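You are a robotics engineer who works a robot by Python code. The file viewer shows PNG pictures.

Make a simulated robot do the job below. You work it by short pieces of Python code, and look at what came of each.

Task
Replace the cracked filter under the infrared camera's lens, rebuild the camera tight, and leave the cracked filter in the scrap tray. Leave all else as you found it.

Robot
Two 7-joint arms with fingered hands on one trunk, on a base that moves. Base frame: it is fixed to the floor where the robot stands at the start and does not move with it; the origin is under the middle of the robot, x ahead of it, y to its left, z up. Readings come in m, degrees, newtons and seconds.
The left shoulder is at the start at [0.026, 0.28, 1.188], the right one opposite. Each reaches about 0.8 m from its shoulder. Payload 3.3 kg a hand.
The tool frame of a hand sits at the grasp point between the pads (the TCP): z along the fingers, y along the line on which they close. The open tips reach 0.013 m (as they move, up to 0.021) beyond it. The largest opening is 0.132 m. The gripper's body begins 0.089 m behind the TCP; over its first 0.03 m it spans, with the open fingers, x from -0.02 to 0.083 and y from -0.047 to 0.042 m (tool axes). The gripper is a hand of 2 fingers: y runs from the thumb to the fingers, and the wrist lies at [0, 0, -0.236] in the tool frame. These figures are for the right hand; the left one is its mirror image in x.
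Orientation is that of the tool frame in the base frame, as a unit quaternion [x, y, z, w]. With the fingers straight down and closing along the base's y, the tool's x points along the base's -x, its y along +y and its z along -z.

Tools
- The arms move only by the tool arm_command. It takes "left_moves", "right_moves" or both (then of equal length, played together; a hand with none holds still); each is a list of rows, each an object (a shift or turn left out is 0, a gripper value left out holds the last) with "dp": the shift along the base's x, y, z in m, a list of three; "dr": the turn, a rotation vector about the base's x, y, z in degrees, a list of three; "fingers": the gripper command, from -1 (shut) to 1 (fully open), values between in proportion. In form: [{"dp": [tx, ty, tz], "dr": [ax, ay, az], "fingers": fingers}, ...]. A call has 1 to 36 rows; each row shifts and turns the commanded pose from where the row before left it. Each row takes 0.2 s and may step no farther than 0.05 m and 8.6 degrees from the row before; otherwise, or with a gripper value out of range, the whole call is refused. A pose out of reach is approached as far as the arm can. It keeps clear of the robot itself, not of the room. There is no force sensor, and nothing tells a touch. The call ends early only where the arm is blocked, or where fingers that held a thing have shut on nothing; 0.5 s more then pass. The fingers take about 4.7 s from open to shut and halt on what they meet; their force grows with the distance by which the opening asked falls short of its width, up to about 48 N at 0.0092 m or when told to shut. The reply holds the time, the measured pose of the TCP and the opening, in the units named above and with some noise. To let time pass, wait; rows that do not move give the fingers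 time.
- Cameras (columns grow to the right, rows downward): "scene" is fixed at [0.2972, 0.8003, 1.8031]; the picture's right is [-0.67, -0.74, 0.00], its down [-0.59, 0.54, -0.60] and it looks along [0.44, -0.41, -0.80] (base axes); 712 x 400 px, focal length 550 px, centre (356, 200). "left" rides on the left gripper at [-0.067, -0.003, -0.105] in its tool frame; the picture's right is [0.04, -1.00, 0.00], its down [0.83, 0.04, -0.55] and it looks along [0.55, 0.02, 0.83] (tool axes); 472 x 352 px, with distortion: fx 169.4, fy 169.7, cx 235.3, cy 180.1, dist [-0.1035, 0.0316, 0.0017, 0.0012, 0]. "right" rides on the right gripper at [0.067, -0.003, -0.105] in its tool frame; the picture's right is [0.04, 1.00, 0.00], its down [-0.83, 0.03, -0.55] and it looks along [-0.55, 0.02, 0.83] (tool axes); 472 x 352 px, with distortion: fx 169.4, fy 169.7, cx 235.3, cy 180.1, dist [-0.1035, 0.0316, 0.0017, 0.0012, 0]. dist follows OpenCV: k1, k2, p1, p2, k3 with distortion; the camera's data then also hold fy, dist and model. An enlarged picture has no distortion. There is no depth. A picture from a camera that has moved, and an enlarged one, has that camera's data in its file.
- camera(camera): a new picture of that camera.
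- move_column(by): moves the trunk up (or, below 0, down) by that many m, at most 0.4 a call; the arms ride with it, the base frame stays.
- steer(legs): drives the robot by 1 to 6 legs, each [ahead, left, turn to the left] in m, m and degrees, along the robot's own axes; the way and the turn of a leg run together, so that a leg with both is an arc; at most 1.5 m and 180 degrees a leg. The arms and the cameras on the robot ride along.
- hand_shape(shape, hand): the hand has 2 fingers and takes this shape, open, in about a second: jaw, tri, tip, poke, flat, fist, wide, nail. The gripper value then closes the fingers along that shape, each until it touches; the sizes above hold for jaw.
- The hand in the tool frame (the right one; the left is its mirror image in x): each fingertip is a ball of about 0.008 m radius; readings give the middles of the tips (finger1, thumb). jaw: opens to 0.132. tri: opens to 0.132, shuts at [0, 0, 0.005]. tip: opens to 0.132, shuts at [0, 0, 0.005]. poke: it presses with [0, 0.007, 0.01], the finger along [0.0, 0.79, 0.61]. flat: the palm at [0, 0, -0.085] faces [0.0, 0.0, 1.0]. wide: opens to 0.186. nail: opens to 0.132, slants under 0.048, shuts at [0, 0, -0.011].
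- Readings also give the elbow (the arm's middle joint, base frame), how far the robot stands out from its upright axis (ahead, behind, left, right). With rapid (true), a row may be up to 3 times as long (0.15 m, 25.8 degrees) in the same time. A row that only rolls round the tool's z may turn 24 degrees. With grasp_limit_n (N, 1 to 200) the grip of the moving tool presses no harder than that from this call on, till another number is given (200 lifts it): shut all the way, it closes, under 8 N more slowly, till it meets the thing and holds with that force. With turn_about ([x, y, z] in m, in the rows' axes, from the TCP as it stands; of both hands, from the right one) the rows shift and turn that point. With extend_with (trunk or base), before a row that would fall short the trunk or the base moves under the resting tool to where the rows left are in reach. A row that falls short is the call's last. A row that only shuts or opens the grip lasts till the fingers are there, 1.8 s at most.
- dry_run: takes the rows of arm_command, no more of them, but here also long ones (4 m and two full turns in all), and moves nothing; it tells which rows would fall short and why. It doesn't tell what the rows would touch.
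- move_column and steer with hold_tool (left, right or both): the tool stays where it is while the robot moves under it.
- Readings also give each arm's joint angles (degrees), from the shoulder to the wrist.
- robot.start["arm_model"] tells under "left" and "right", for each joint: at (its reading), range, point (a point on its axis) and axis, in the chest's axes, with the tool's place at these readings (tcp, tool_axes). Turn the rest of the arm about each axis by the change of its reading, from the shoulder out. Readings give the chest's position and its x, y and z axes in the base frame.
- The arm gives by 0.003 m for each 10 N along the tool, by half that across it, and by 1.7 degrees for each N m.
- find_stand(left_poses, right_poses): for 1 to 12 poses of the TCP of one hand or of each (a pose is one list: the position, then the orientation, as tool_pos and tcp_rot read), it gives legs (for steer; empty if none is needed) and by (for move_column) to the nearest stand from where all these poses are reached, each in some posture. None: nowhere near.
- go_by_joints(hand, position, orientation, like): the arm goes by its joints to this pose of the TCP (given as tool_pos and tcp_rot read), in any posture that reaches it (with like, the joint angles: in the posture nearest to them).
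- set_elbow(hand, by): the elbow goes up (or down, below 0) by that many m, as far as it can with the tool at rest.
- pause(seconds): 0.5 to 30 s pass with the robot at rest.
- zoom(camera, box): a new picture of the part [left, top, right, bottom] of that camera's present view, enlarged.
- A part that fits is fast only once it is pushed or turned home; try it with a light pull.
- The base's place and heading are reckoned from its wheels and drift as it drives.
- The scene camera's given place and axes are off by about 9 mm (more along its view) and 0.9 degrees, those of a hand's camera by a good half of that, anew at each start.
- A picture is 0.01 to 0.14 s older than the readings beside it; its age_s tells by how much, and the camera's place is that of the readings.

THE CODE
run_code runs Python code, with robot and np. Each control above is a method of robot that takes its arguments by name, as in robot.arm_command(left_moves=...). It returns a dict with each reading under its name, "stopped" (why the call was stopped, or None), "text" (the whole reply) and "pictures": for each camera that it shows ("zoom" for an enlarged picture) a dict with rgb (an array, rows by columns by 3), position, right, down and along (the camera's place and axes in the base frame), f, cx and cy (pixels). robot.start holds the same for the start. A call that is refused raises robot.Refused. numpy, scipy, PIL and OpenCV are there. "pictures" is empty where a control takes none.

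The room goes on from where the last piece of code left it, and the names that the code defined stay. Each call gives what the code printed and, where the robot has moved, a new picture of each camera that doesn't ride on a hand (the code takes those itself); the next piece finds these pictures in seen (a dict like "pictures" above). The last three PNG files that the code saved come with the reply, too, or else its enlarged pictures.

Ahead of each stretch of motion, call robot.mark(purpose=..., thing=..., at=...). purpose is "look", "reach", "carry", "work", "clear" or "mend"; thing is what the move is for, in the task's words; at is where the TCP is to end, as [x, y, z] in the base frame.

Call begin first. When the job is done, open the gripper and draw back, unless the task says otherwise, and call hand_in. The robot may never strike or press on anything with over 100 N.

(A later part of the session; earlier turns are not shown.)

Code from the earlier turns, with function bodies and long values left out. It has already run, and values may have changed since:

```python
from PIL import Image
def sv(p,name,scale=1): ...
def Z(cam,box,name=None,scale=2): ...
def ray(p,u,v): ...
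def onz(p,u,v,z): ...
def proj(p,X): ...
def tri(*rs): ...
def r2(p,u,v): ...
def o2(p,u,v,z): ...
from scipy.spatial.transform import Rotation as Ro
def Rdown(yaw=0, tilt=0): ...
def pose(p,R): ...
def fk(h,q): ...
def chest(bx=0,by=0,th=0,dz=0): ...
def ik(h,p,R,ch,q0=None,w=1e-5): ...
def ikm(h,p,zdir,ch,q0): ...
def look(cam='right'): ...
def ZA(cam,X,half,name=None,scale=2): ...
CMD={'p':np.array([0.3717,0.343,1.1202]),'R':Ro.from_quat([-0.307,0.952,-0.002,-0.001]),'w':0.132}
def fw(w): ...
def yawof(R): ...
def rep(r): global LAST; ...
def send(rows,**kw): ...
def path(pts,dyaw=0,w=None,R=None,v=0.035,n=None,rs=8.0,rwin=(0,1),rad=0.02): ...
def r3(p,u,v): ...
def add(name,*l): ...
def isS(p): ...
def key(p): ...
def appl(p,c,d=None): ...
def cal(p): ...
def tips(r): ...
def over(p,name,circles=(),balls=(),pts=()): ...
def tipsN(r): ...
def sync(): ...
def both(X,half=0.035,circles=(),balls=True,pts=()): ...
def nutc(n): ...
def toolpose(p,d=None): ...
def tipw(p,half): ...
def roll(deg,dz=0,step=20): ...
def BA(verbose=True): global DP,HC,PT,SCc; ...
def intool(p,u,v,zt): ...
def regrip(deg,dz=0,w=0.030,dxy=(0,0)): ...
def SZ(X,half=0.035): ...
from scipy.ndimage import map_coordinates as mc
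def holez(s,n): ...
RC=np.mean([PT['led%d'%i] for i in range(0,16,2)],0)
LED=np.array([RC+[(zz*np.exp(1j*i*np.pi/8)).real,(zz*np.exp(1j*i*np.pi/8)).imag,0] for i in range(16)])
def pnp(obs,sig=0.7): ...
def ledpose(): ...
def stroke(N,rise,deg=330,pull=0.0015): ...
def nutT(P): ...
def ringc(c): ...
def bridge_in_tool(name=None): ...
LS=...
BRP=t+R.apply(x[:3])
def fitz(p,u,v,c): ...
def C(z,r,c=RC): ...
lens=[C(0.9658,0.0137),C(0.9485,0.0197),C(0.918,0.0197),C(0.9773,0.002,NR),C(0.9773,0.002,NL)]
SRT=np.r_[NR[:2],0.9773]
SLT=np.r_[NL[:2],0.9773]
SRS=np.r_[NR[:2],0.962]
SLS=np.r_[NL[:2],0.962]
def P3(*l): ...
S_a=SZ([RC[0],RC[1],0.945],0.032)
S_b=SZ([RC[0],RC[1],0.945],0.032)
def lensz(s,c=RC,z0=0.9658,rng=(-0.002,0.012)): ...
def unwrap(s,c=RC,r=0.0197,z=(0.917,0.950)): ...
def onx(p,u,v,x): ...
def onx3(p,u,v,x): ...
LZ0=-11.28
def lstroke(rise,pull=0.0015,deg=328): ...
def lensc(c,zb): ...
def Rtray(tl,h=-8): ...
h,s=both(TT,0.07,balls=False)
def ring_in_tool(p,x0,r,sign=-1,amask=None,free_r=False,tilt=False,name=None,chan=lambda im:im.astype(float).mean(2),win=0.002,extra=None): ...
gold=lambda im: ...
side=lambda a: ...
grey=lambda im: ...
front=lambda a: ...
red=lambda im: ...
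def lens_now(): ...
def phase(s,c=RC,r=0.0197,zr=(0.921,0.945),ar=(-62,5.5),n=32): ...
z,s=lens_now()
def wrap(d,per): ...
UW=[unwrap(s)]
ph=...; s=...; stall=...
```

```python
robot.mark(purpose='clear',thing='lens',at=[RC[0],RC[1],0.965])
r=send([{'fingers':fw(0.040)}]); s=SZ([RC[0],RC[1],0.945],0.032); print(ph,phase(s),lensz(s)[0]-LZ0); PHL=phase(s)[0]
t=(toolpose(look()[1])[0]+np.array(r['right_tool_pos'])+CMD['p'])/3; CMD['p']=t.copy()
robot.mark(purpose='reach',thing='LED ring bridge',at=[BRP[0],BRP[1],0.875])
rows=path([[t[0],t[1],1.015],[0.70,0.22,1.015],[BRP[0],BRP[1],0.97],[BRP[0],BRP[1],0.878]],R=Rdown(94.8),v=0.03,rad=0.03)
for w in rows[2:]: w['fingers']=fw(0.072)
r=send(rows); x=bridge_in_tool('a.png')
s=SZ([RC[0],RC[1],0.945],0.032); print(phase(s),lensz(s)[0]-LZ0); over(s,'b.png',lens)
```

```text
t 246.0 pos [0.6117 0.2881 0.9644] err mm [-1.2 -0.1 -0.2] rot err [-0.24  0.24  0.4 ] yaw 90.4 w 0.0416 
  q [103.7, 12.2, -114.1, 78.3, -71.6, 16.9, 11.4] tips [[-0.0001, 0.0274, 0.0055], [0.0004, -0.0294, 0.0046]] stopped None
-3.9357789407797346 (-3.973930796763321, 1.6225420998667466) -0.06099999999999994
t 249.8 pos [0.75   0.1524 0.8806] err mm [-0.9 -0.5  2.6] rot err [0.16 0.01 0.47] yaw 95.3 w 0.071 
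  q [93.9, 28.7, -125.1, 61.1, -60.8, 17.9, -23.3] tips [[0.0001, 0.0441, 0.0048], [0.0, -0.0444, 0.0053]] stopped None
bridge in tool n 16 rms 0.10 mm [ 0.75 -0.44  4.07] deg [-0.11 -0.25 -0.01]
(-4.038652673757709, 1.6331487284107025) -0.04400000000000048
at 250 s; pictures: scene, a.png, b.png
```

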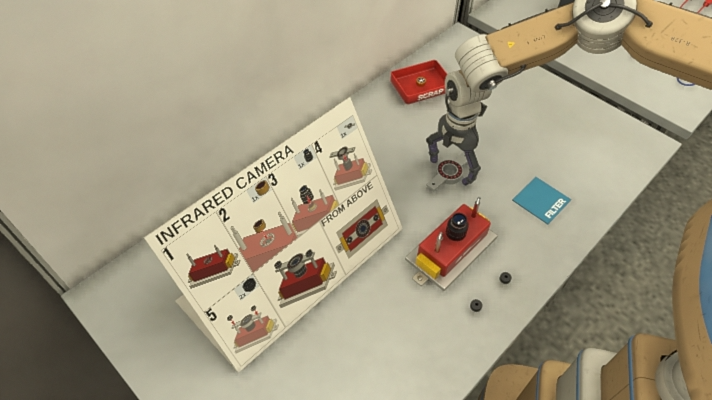

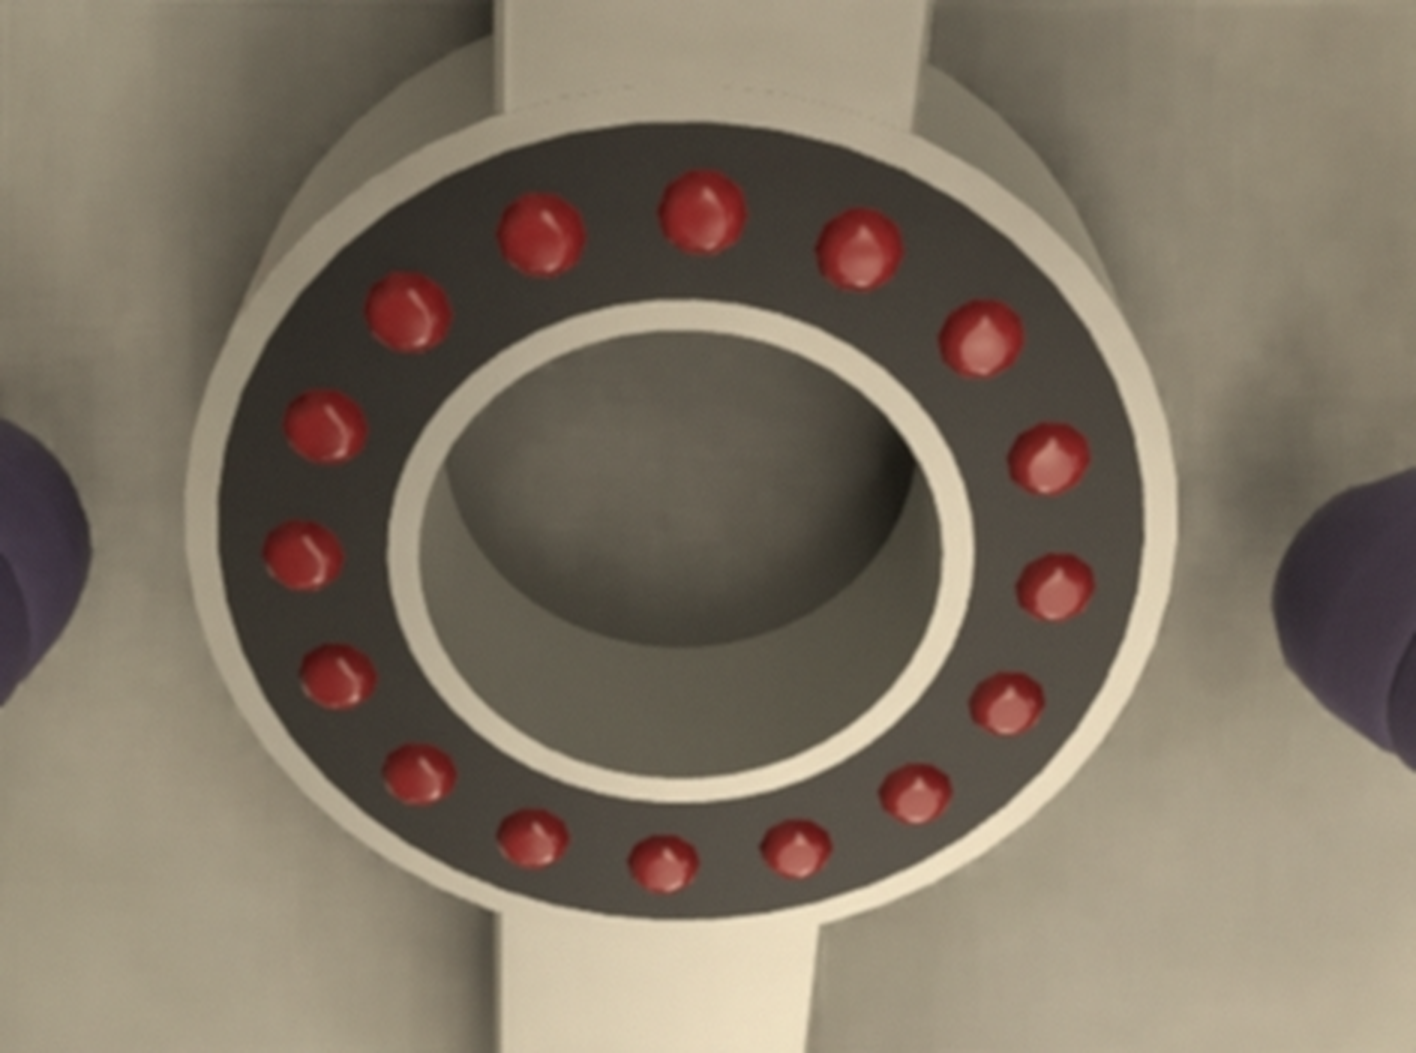

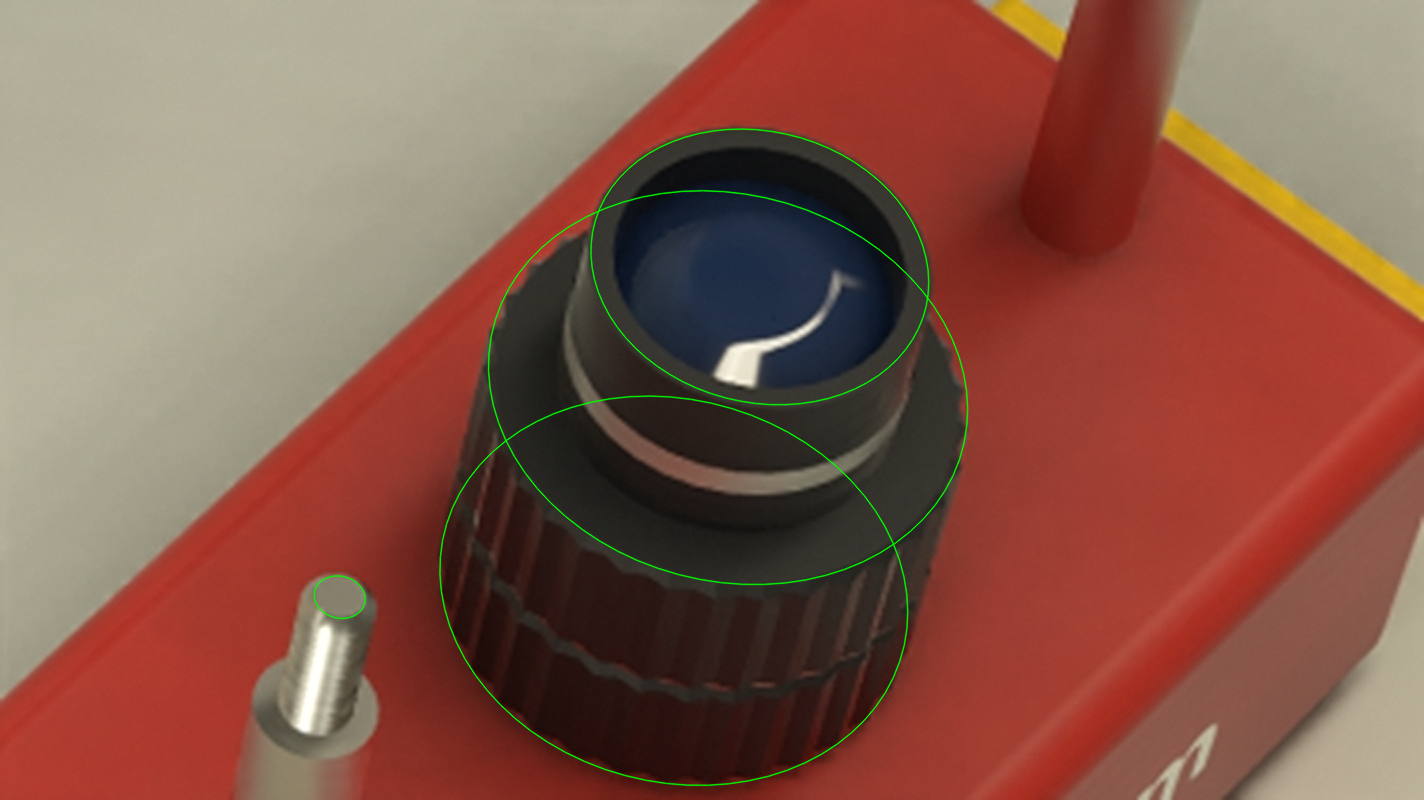

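```python
import inspect
print(CMD)
x=bridge_in_tool()
print(x)
```

```text
{'p': array([0.7509, 0.1529, 0.878 ]), 'R': Rotation.from_matrix(array([[ 0.0837, -0.9965,  0.    ],
                            [-0.9965, -0.0837, -0.    ],
                            [ 0.    , -0.    , -1.    ]])), 'w': 0.072}
bridge in tool n 16 rms 0.09 mm [ 0.76 -0.44  4.05] deg [-0.12 -0.24 -0.01]
[ 0.0008 -0.0004  0.004  -0.0021 -0.0042 -0.0002]
at 250 s; pictures: 397_zoom.png
```

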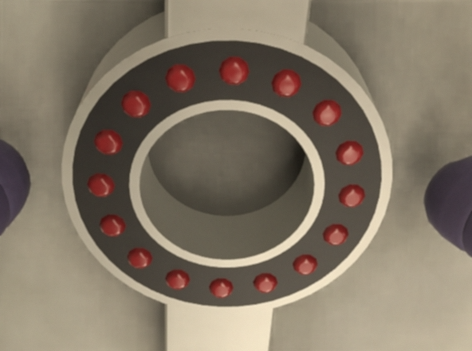

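```python
d=CMD['R'].apply(x[:3]-[0,0.0002,-0.0011]); print(d)
robot.mark(purpose='reach',thing='LED ring bridge',at=(CMD['p']+d).tolist())
r=send([{'dp':d.tolist()},{'dp':[0,0,0]},{'fingers':-1}],grasp_limit_n=25)
print(r['text'])
x=bridge_in_tool()
```

```text
[ 0.0007 -0.0007 -0.0051]
t 251.9 pos [0.7521 0.151  0.873 ] err mm [ 0.5 -1.2  0.1] rot err [-0.01  0.16  0.55] yaw 95.4 w 0.0524 
  q [93.0, 28.3, -125.4, 59.7, -60.3, 18.4, -23.9] tips [[0.0006, 0.0356, 0.005], [-0.0004, -0.0325, 0.0032]] stopped None
clock: 251.9
left_tool_pos: [0.1854, 0.7381, 1.2045]
left_tcp_rot: [-0.306, 0.952, -0.001, -0.001]
left_gripper_width: 0.1318
left_shape: jaw
left_fingertips: [[-0.0001, 0.0738, 0.0052], [0.0, -0.0755, 0.0049]]
left_joint angles: [-22.2, 145.6, 23.5, 86.0, -81.3, 50.2, -156.5]
left_elbow: [0.0104, 0.6033, 1.4881]
right_tool_pos: [0.7521, 0.151, 0.873]
right_tcp_rot: [0.739, -0.673, -0.001, 0.001]
right_gripper_width: 0.0524
right_shape: jaw
right_fingertips: [[0.0006, 0.0356, 0.005], [-0.0004, -0.0325, 0.0032]]
right_joint angles: [93.0, 28.3, -125.4, 59.7, -60.3, 18.4, -23.9]
right_elbow: [0.6194, 0.0124, 1.2644]
right joints allow a turn about the tool's z of: [220.0, -160.0]
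trunk travel left (down, up): [-0.549, 0.212]
robot x, y, heading: [0.1477, 0.1688, 35.9]
stands out: [0.547, 0.3, 0.528, 0.471]
chest position: [0.1546, 0.1704, 1.2679]
chest axes: [[0.8113, 0.5844, -0.0145], [-0.5845, 0.8114, -0.0003], [0.0116, 0.0087, 0.9999]]
bridge in tool n 16 rms 0.11 mm [ 0.4   1.69 -2.04] deg [ 0.41 -0.05 -0.63]
at 252 s; pictures: scene, 399_zoom.png
```

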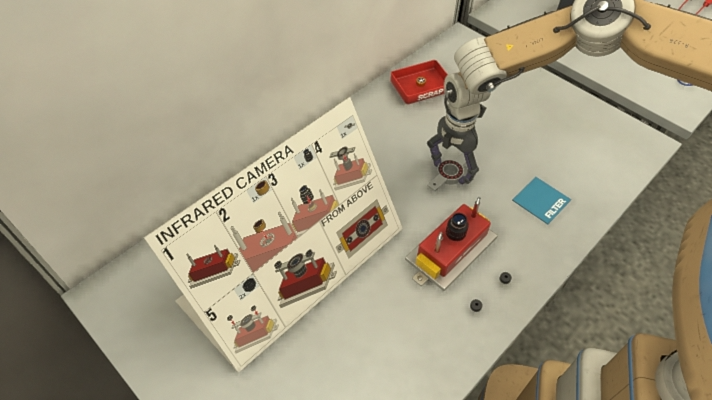

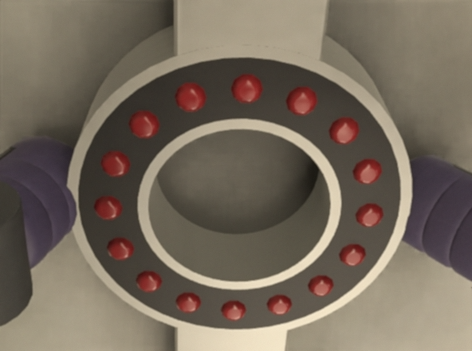

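```python
Rg=Rdown(94.3)
tg=RC-Rg.apply(x[:3]); tg[2]=0.992; print(tg)
robot.mark(purpose='carry',thing='LED ring bridge',at=[float(tg[0]),float(tg[1]),0.966])
p0=CMD['p'].copy()
rows=[{'dp':[0,0,0.008]}]; CMD['p']=p0+[0,0,0.008]
rows+=path([[p0[0],p0[1],1.015],[tg[0],tg[1],1.015],tg],R=Rg,v=0.03,rad=0.03); CMD['p']=p0
r=send(rows)
x=bridge_in_tool()
h=look('right'); over(h,'a.png',(),(),[SRT,SLT,SRS,SLS])
s=SZ(RC,0.06); over(s,'b.png',(),(),[SRT,SLT])
```

```text
[0.6143 0.2879 0.992 ]
t 256.1 pos [0.616  0.2882 0.9931] err mm [1.7 0.3 1.1] rot err [0.23 0.25 0.48] yaw 94.8 w 0.0523 
  q [109.2, 12.1, -117.4, 79.8, -69.7, 22.0, 8.3] tips [[0.0006, 0.0356, 0.005], [-0.0004, -0.0325, 0.0032]] stopped None
bridge in tool n 16 rms 0.10 mm [ 0.37  1.73 -2.01] deg [ 0.51 -0.19 -0.62]
Traceback (most recent call last):
  File "code74", line 9, in <module>
    h=look('right'); over(h,'a.png',(),(),[SRT,SLT,SRS,SLS])
                     ~~~~^^^^^^^^^^^^^^^^^^^^^^^^^^^^^^^^^^^
  File "code20", line 68, in over
    s=2 if isS(p) else 3; q=cal(p)
           ~~~^^^
  File "code20", line 34, in isS
    def isS(p): return p['rgb'].shape[1]==712
                       ~^^^^^^^
TypeError: tuple indices must be integers or slices, not str
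at 256 s; pictures: scene, 402_zoom.png
```

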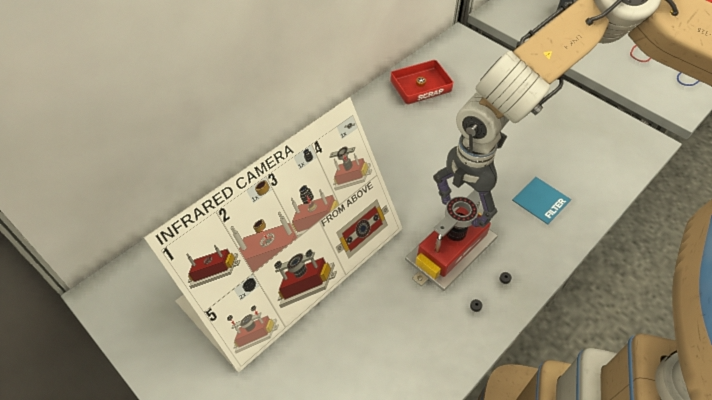

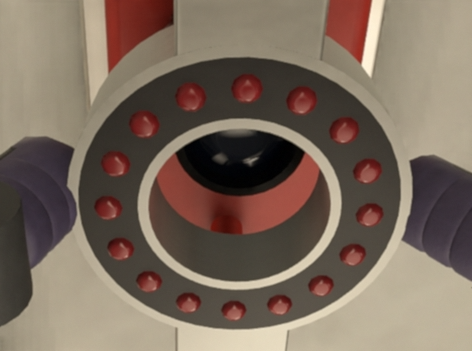

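```python
h=look('right')[1]; over(h,'a.png',(),(),[SRT,SLT,SRS,SLS,PT['brd'],PT['brdi'],PT['plR1'],PT['plL1'],PT['plL2'],PT['tabR1']])
hR=ZA('right',SRT+[0,0,0.008],0.02); over(hR,'c.png',[(SRT,0.0025),(SRS,0.005)],(),[SRT])
s=SZ(SLT+[0,0,0.005],0.03); over(s,'b.png',[(SLT,0.0025),(SLS,0.005),(SLT+[0,0,0.0162],0.0036)],(),[SLT])
```

```text
at 256 s; pictures: a.png, c.png, b.png
```

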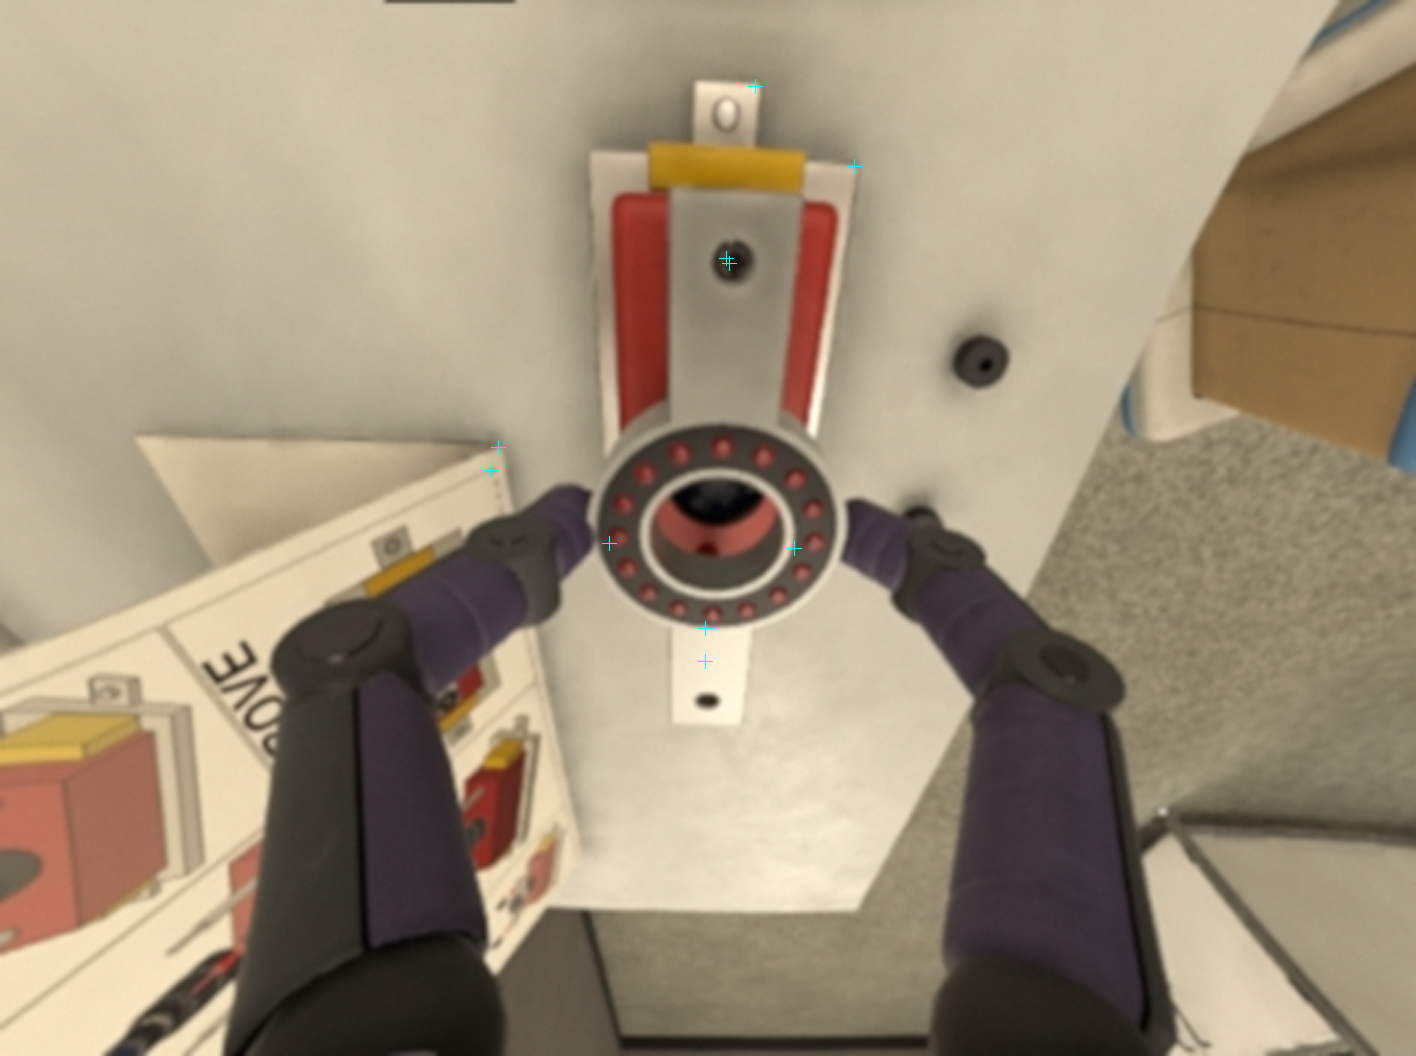

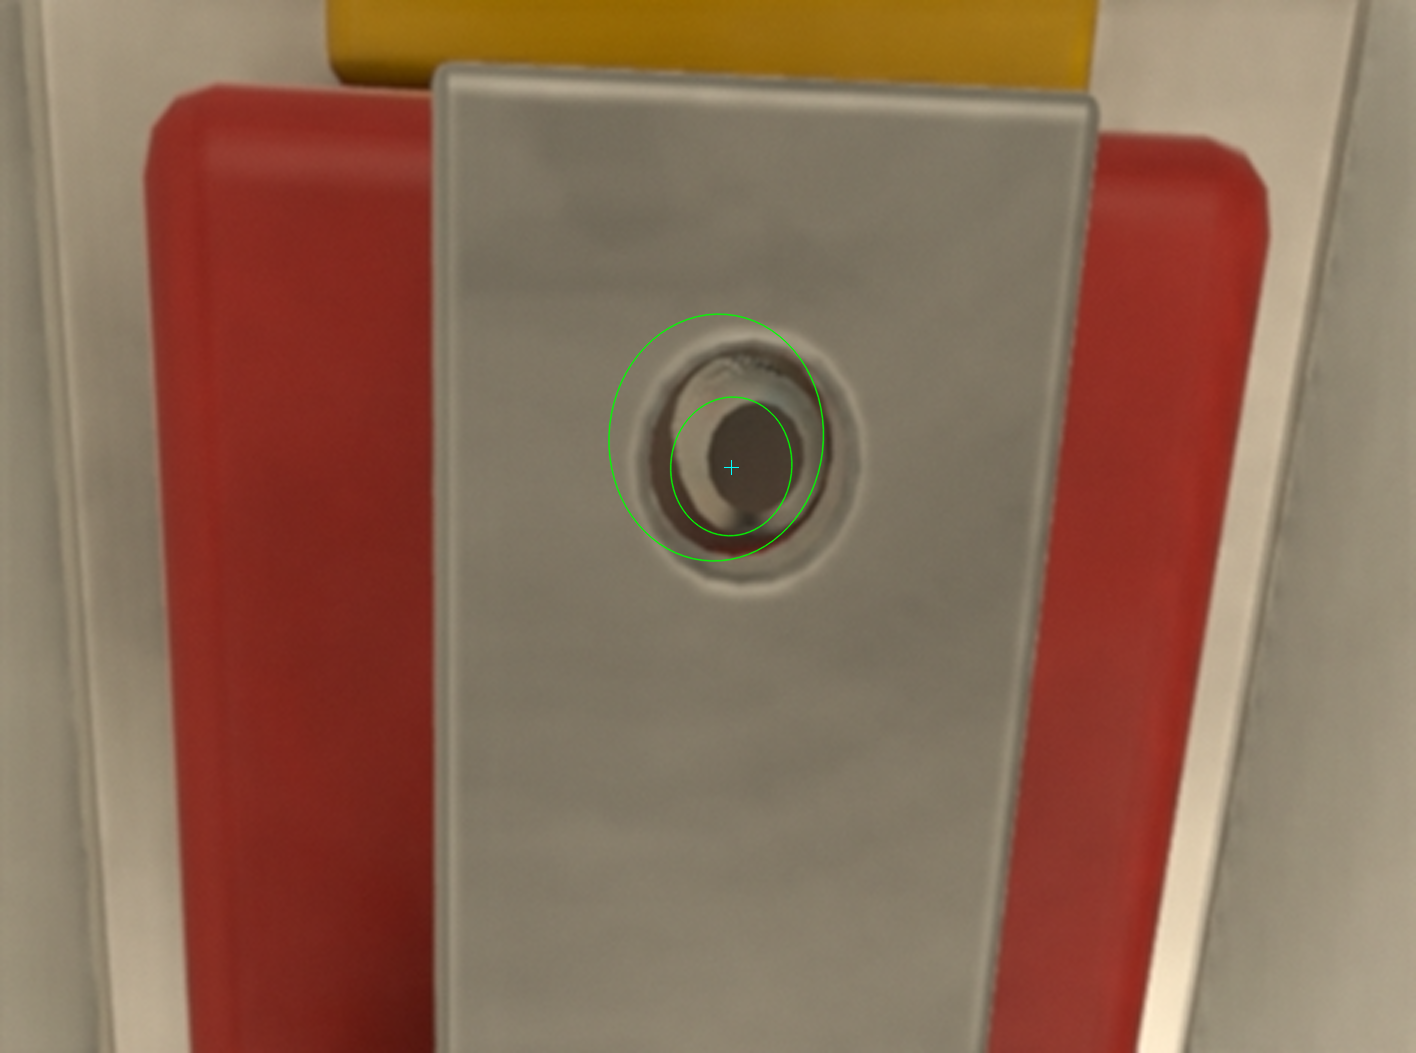

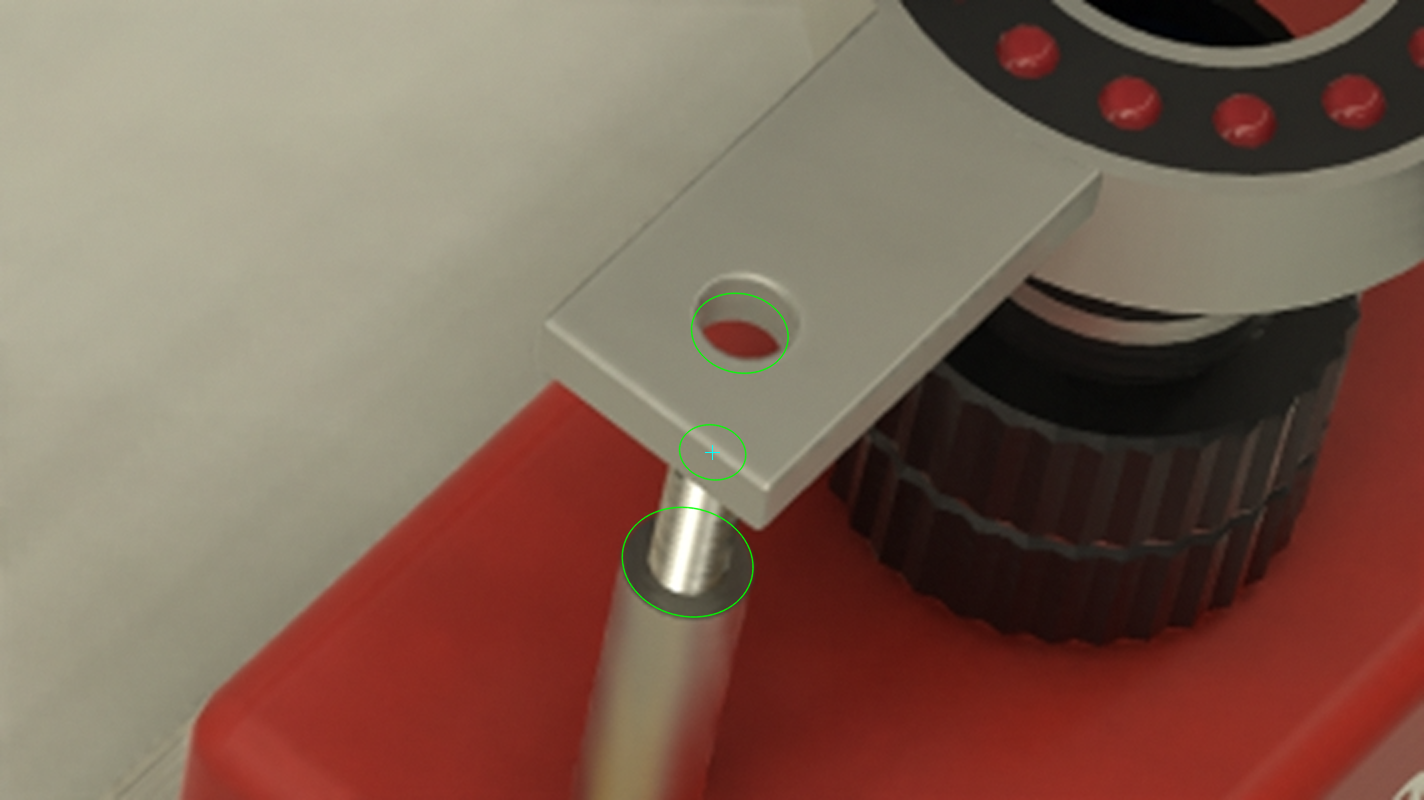

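```python
hb=ZA('right',PT['brd'],0.025); over(hb,'a.png',(),(),[PT['brd'],PT['brdi']])
hp=ZA('right',(PT['plR1']+PT['tabR1'])/2,0.035); over(hp,'b.png',(),(),[PT['plR1'],PT['tabR1']])
hl=Z('right',[196,195,276,255]); sv(hl,'c.png',3)
```

```text
at 256 s; pictures: a.png, b.png, c.png
```

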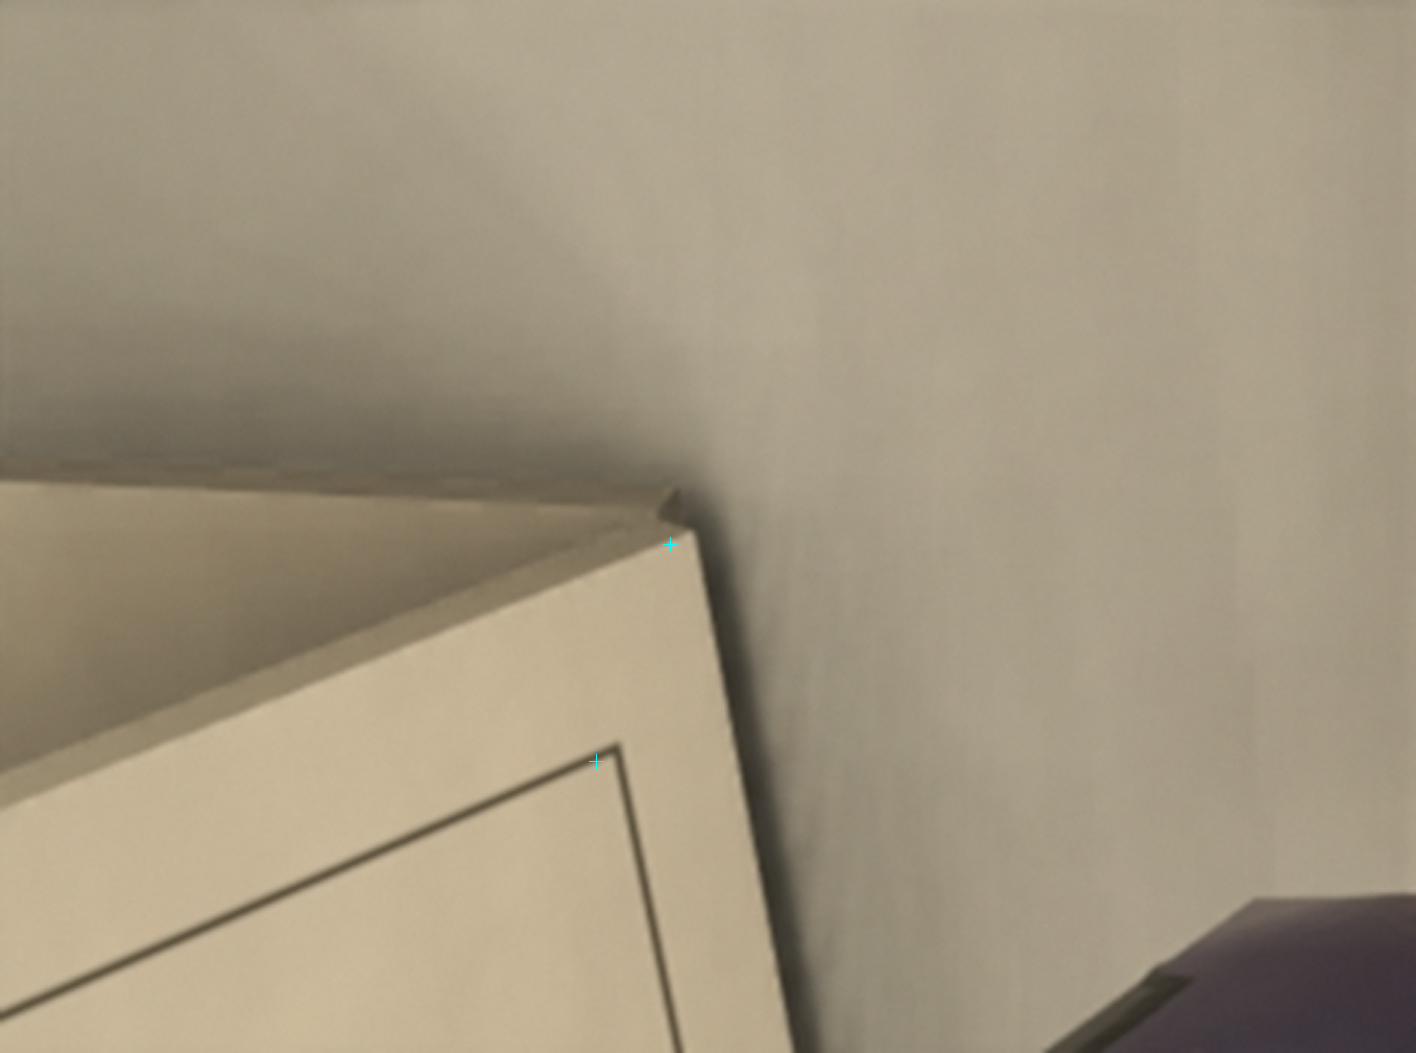

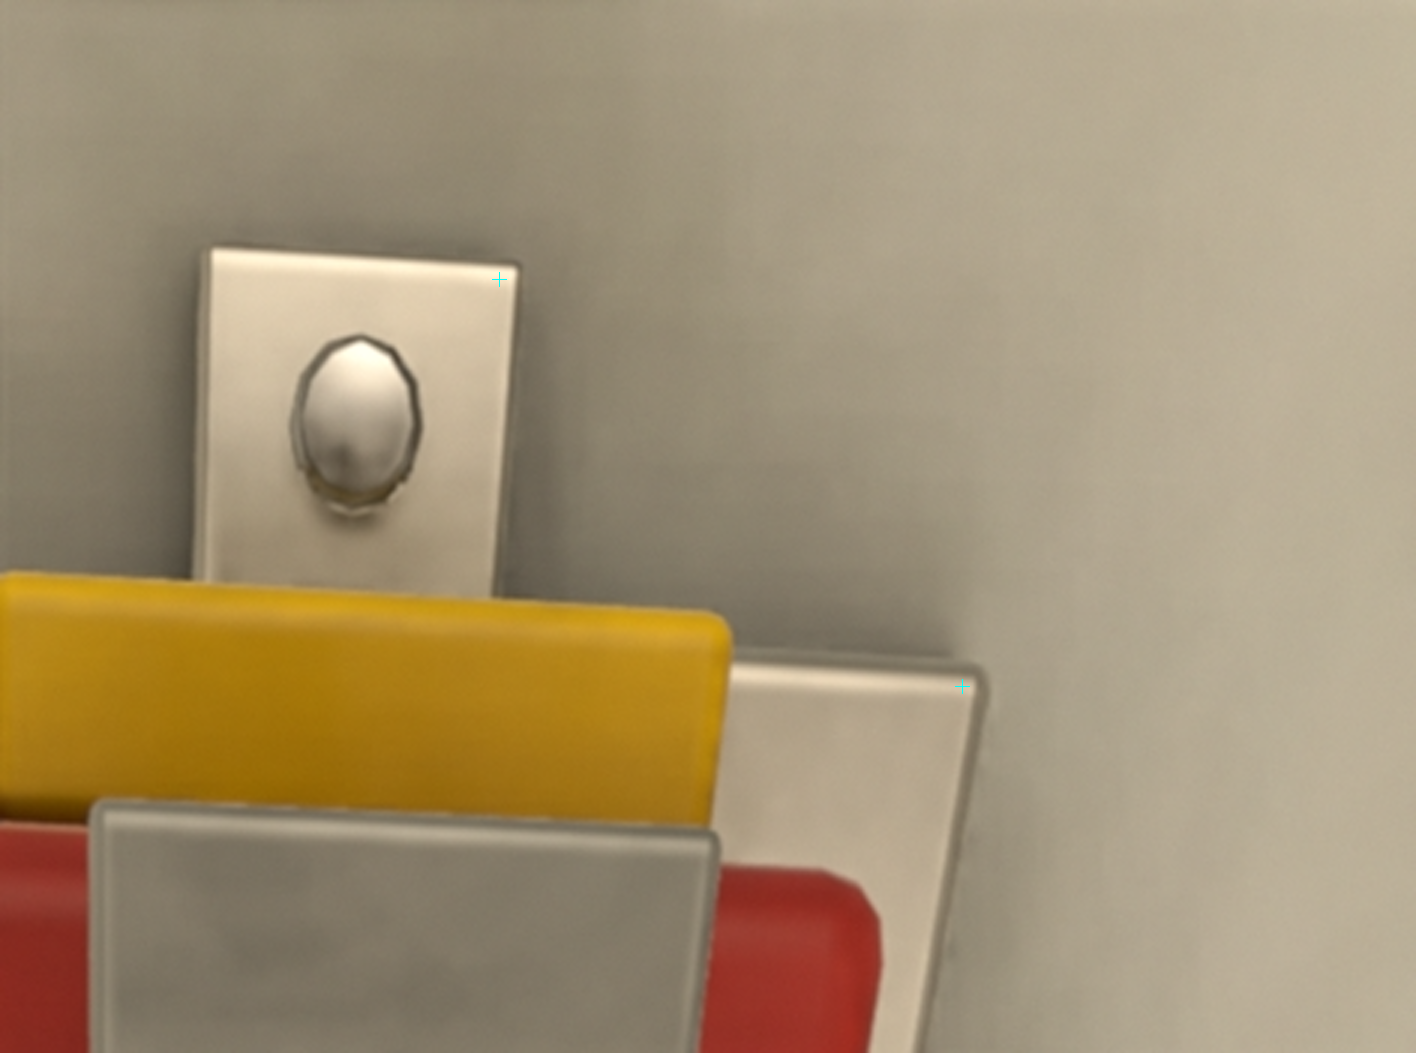

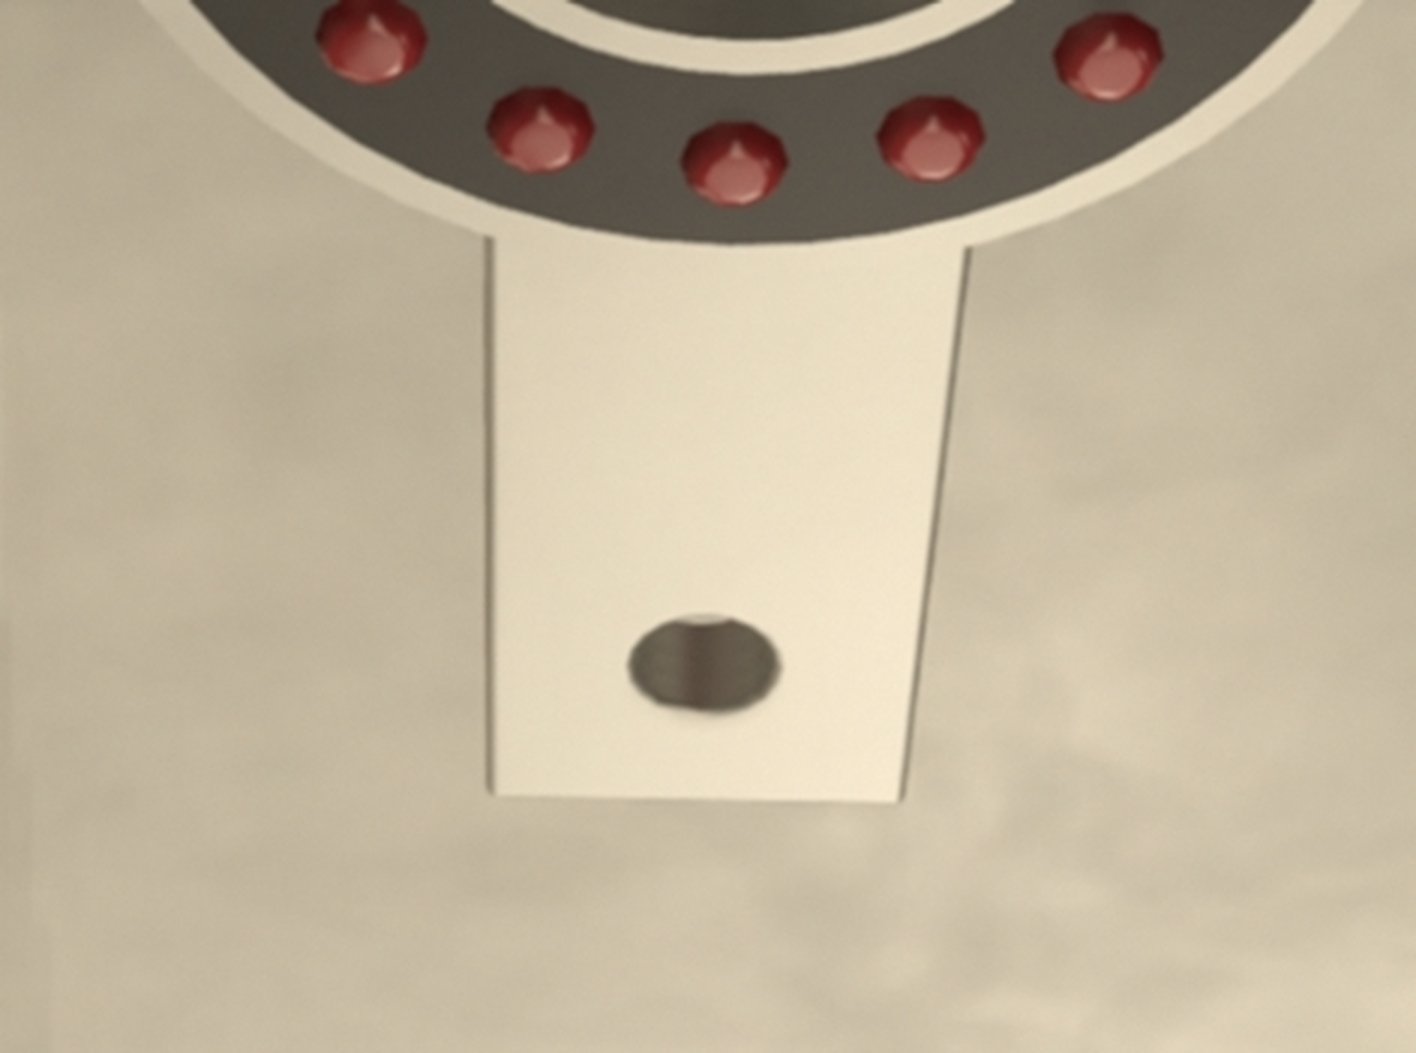

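```python
t,R=P3((hR,SRT,756,461),(hb,PT['brd'],692,530),(hb,PT['brdi'],617,746),(hp,PT['tabR1'],519,263),(hp,PT['plR1'],981,672))
print(t,CMD['p'],yawof(R))
Rb=R*Ro.from_rotvec(x[3:]); cb=t+R.apply(x[:3]); print('centre',cb,(cb-RC)*1000,'yaw',yawof(Rb),'z axis',Rb.apply([0,0,1]))
for sg,S in ((1,SRT),(-1,SLT)):
    H=cb+Rb.apply([sg*0.05607,0,0.001]); print('model hole',H,((H-S)*1000).round(2))
def onpl(p,u,v):
    o,d=r3(cal(p),u,v); n=Rb.apply([0,0,1]); return o+d*((cb+0.001*n-o)@n)/(d@n)
HR=onpl(hR,749,463); HL=onpl(hl,704,665); print(((HR-SRT)*1000).round(2),((HL-SLT)*1000).round(2))
o,d=r2(cal(s),746,317); Hs=o+d*(HL[2]-o[2])/d[2]; print('scene',((Hs-SLT)*1000).round(2))
```

```text
pnp n 5 rms 0.48 d [ 0.8 -0.  -0.5  4.2 -1.3  0.1]
[0.6152 0.2872 0.9918] [0.6143 0.2879 0.992 ] 94.75037812271285
centre [0.6135 0.2866 0.9938] [ 0.9001 -0.7795 26.0669] yaw 95.37456891176653 z axis [ 0.005   0.0106 -0.9999]
model hole [0.6188 0.2308 0.9922] [ 1.24 -0.8  14.94]
model hole [0.6083 0.3425 0.9934] [ 0.68 -0.82 16.07]
[ 1.2  -0.84 14.94] [ 0.64 -0.51 16.08]
scene [ 0.77 -1.47 16.08]
at 256 s; pictures: none, as the robot has not moved
```

```python
r=send([{'dp':[-0.0009,0.0008,-0.005],'dr':[-0.55,0.25,-0.28]},{'dp':[0,0,-0.004]}])
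hR=ZA('right',SRT+[0,0,0.004],0.02); over(hR,'a.png',[(SRT,0.002)],(),[SRT])
s=SZ(SLT+[0,0,0.005],0.03); over(s,'b.png',[(SLS,0.005),(SLT+[0,0,0.0065],0.0038)],(),[SLT])
```

```text
t 257.0 pos [0.6143 0.2881 0.9828] err mm [ 0.9 -0.6 -0.2] rot err [-0.1  -0.11  0.76] yaw 94.8 w 0.0523 
  q [108.1, 11.0, -118.0, 78.6, -69.6, 21.7, 8.1] tips [[0.0006, 0.0356, 0.005], [-0.0004, -0.0325, 0.0032]] stopped None
at 257 s; pictures: scene, a.png, b.png
```

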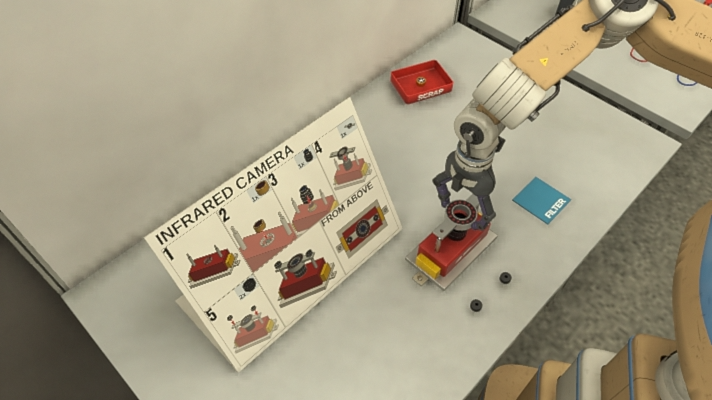

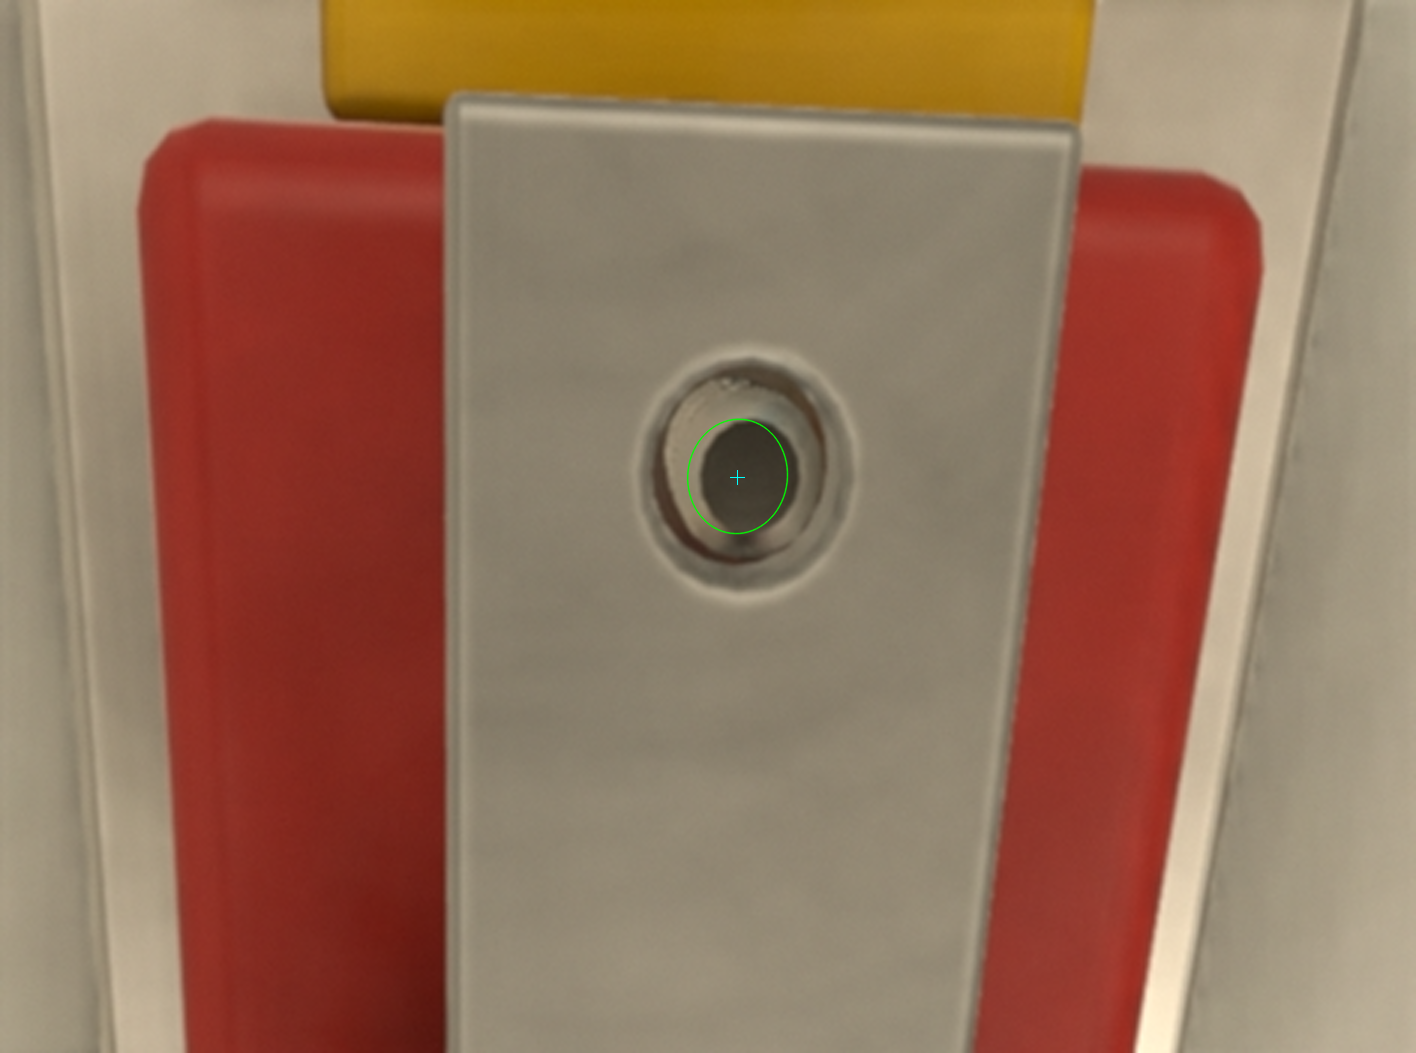

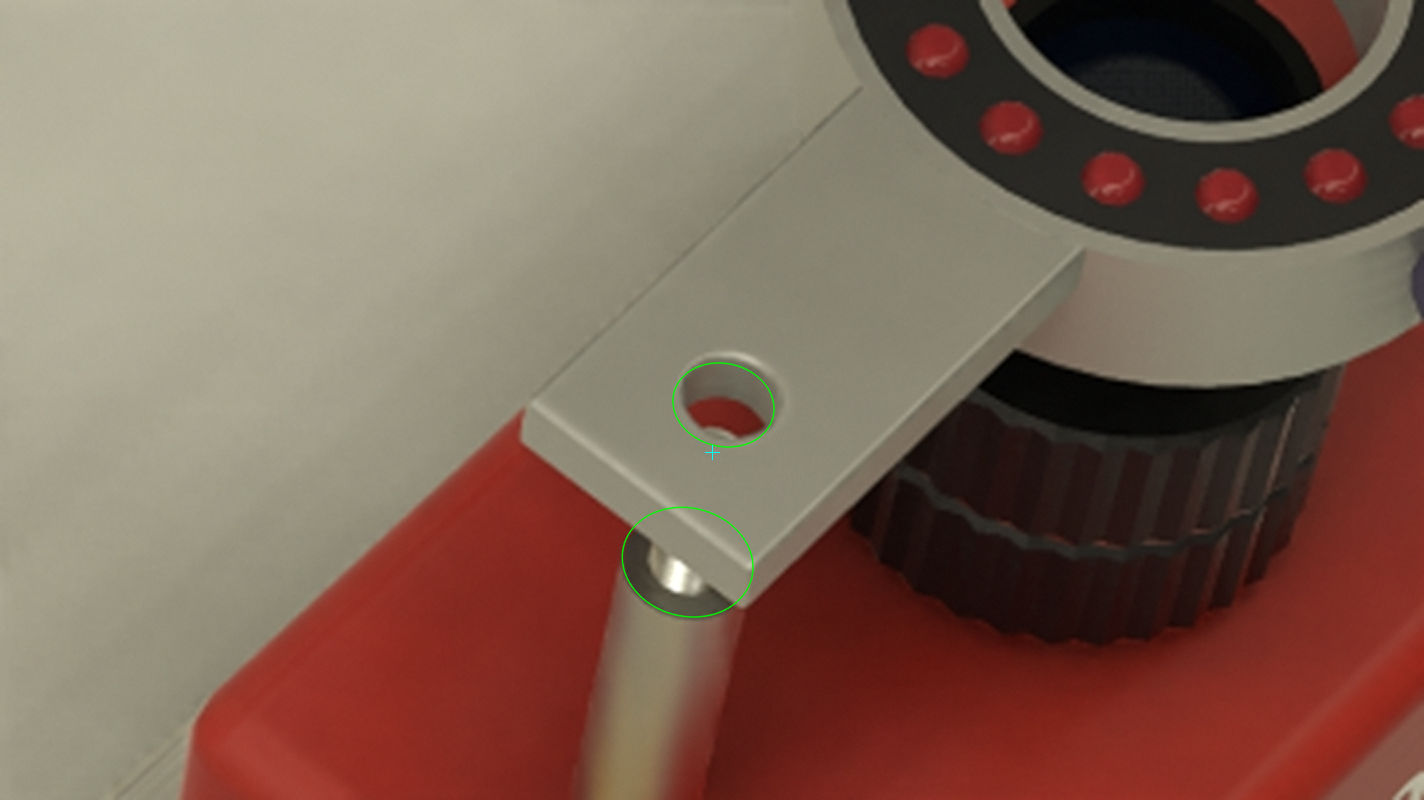

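```python
r=send([{'dp':[-0.0003,0.0006,-0.002]},{'dp':[0,0,-0.002]},{'dp':[0,0,-0.003]}])
x1=bridge_in_tool()
ok=np.linalg.norm(x1[:3]-x[:3])<0.0008 and np.degrees(np.linalg.norm(x1[3:]-x[3:]))<1.2
print(ok)
if ok:
    r=send([{'dp':[0,0,-0.004]},{'dp':[0,0,-0.004]},{'dp':[0,0,-0.0026]}])
    x1=bridge_in_tool(); t,R=ledpose(); print(t)
hR=ZA('right',SRT+[0,0,-0.004],0.025); over(hR,'a.png',[(SRT,0.002)],(),[SRT])
s=SZ(RC+[0,0,0.0],0.06); over(s,'b.png',[(np.r_[SLT[:2],0.9667],0.0038),(np.r_[SRT[:2],0.9667],0.0038)],(),list(LED)+[PT['brL1'],PT['brL2'],PT['brR1']])
```

```text
t 258.0 pos [0.613  0.2898 0.9766] err mm [-0.1  0.5  0.6] rot err [-0.1  -0.11  0.76] yaw 94.8 w 0.0523 
  q [107.1, 10.6, -118.3, 77.9, -69.1, 21.2, 8.1] tips [[0.0006, 0.0356, 0.005], [-0.0004, -0.0325, 0.0032]] stopped None
bridge in tool n 16 rms 0.10 mm [ 0.67  1.71 -2.06] deg [ 0.44 -0.98 -0.59]
True
t 258.9 pos [0.6131 0.2906 0.9671] err mm [0.  1.3 1.7] rot err [-0.1  -0.11  0.76] yaw 94.8 w 0.0523 
  q [105.8, 10.5, -118.5, 77.7, -68.4, 20.2, 8.1] tips [[0.0006, 0.0356, 0.005], [-0.0004, -0.0325, 0.0032]] stopped None
bridge in tool n 16 rms 0.12 mm [ 0.59  1.75 -2.03] deg [ 0.57 -0.75 -0.49]
pnp n 16 rms 0.25 d [ 0.4 -1.1  0.5 -0.7  0.5 -1.7]
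[0.6143 0.2882 0.9655]
at 259 s; pictures: scene, a.png, b.png
```

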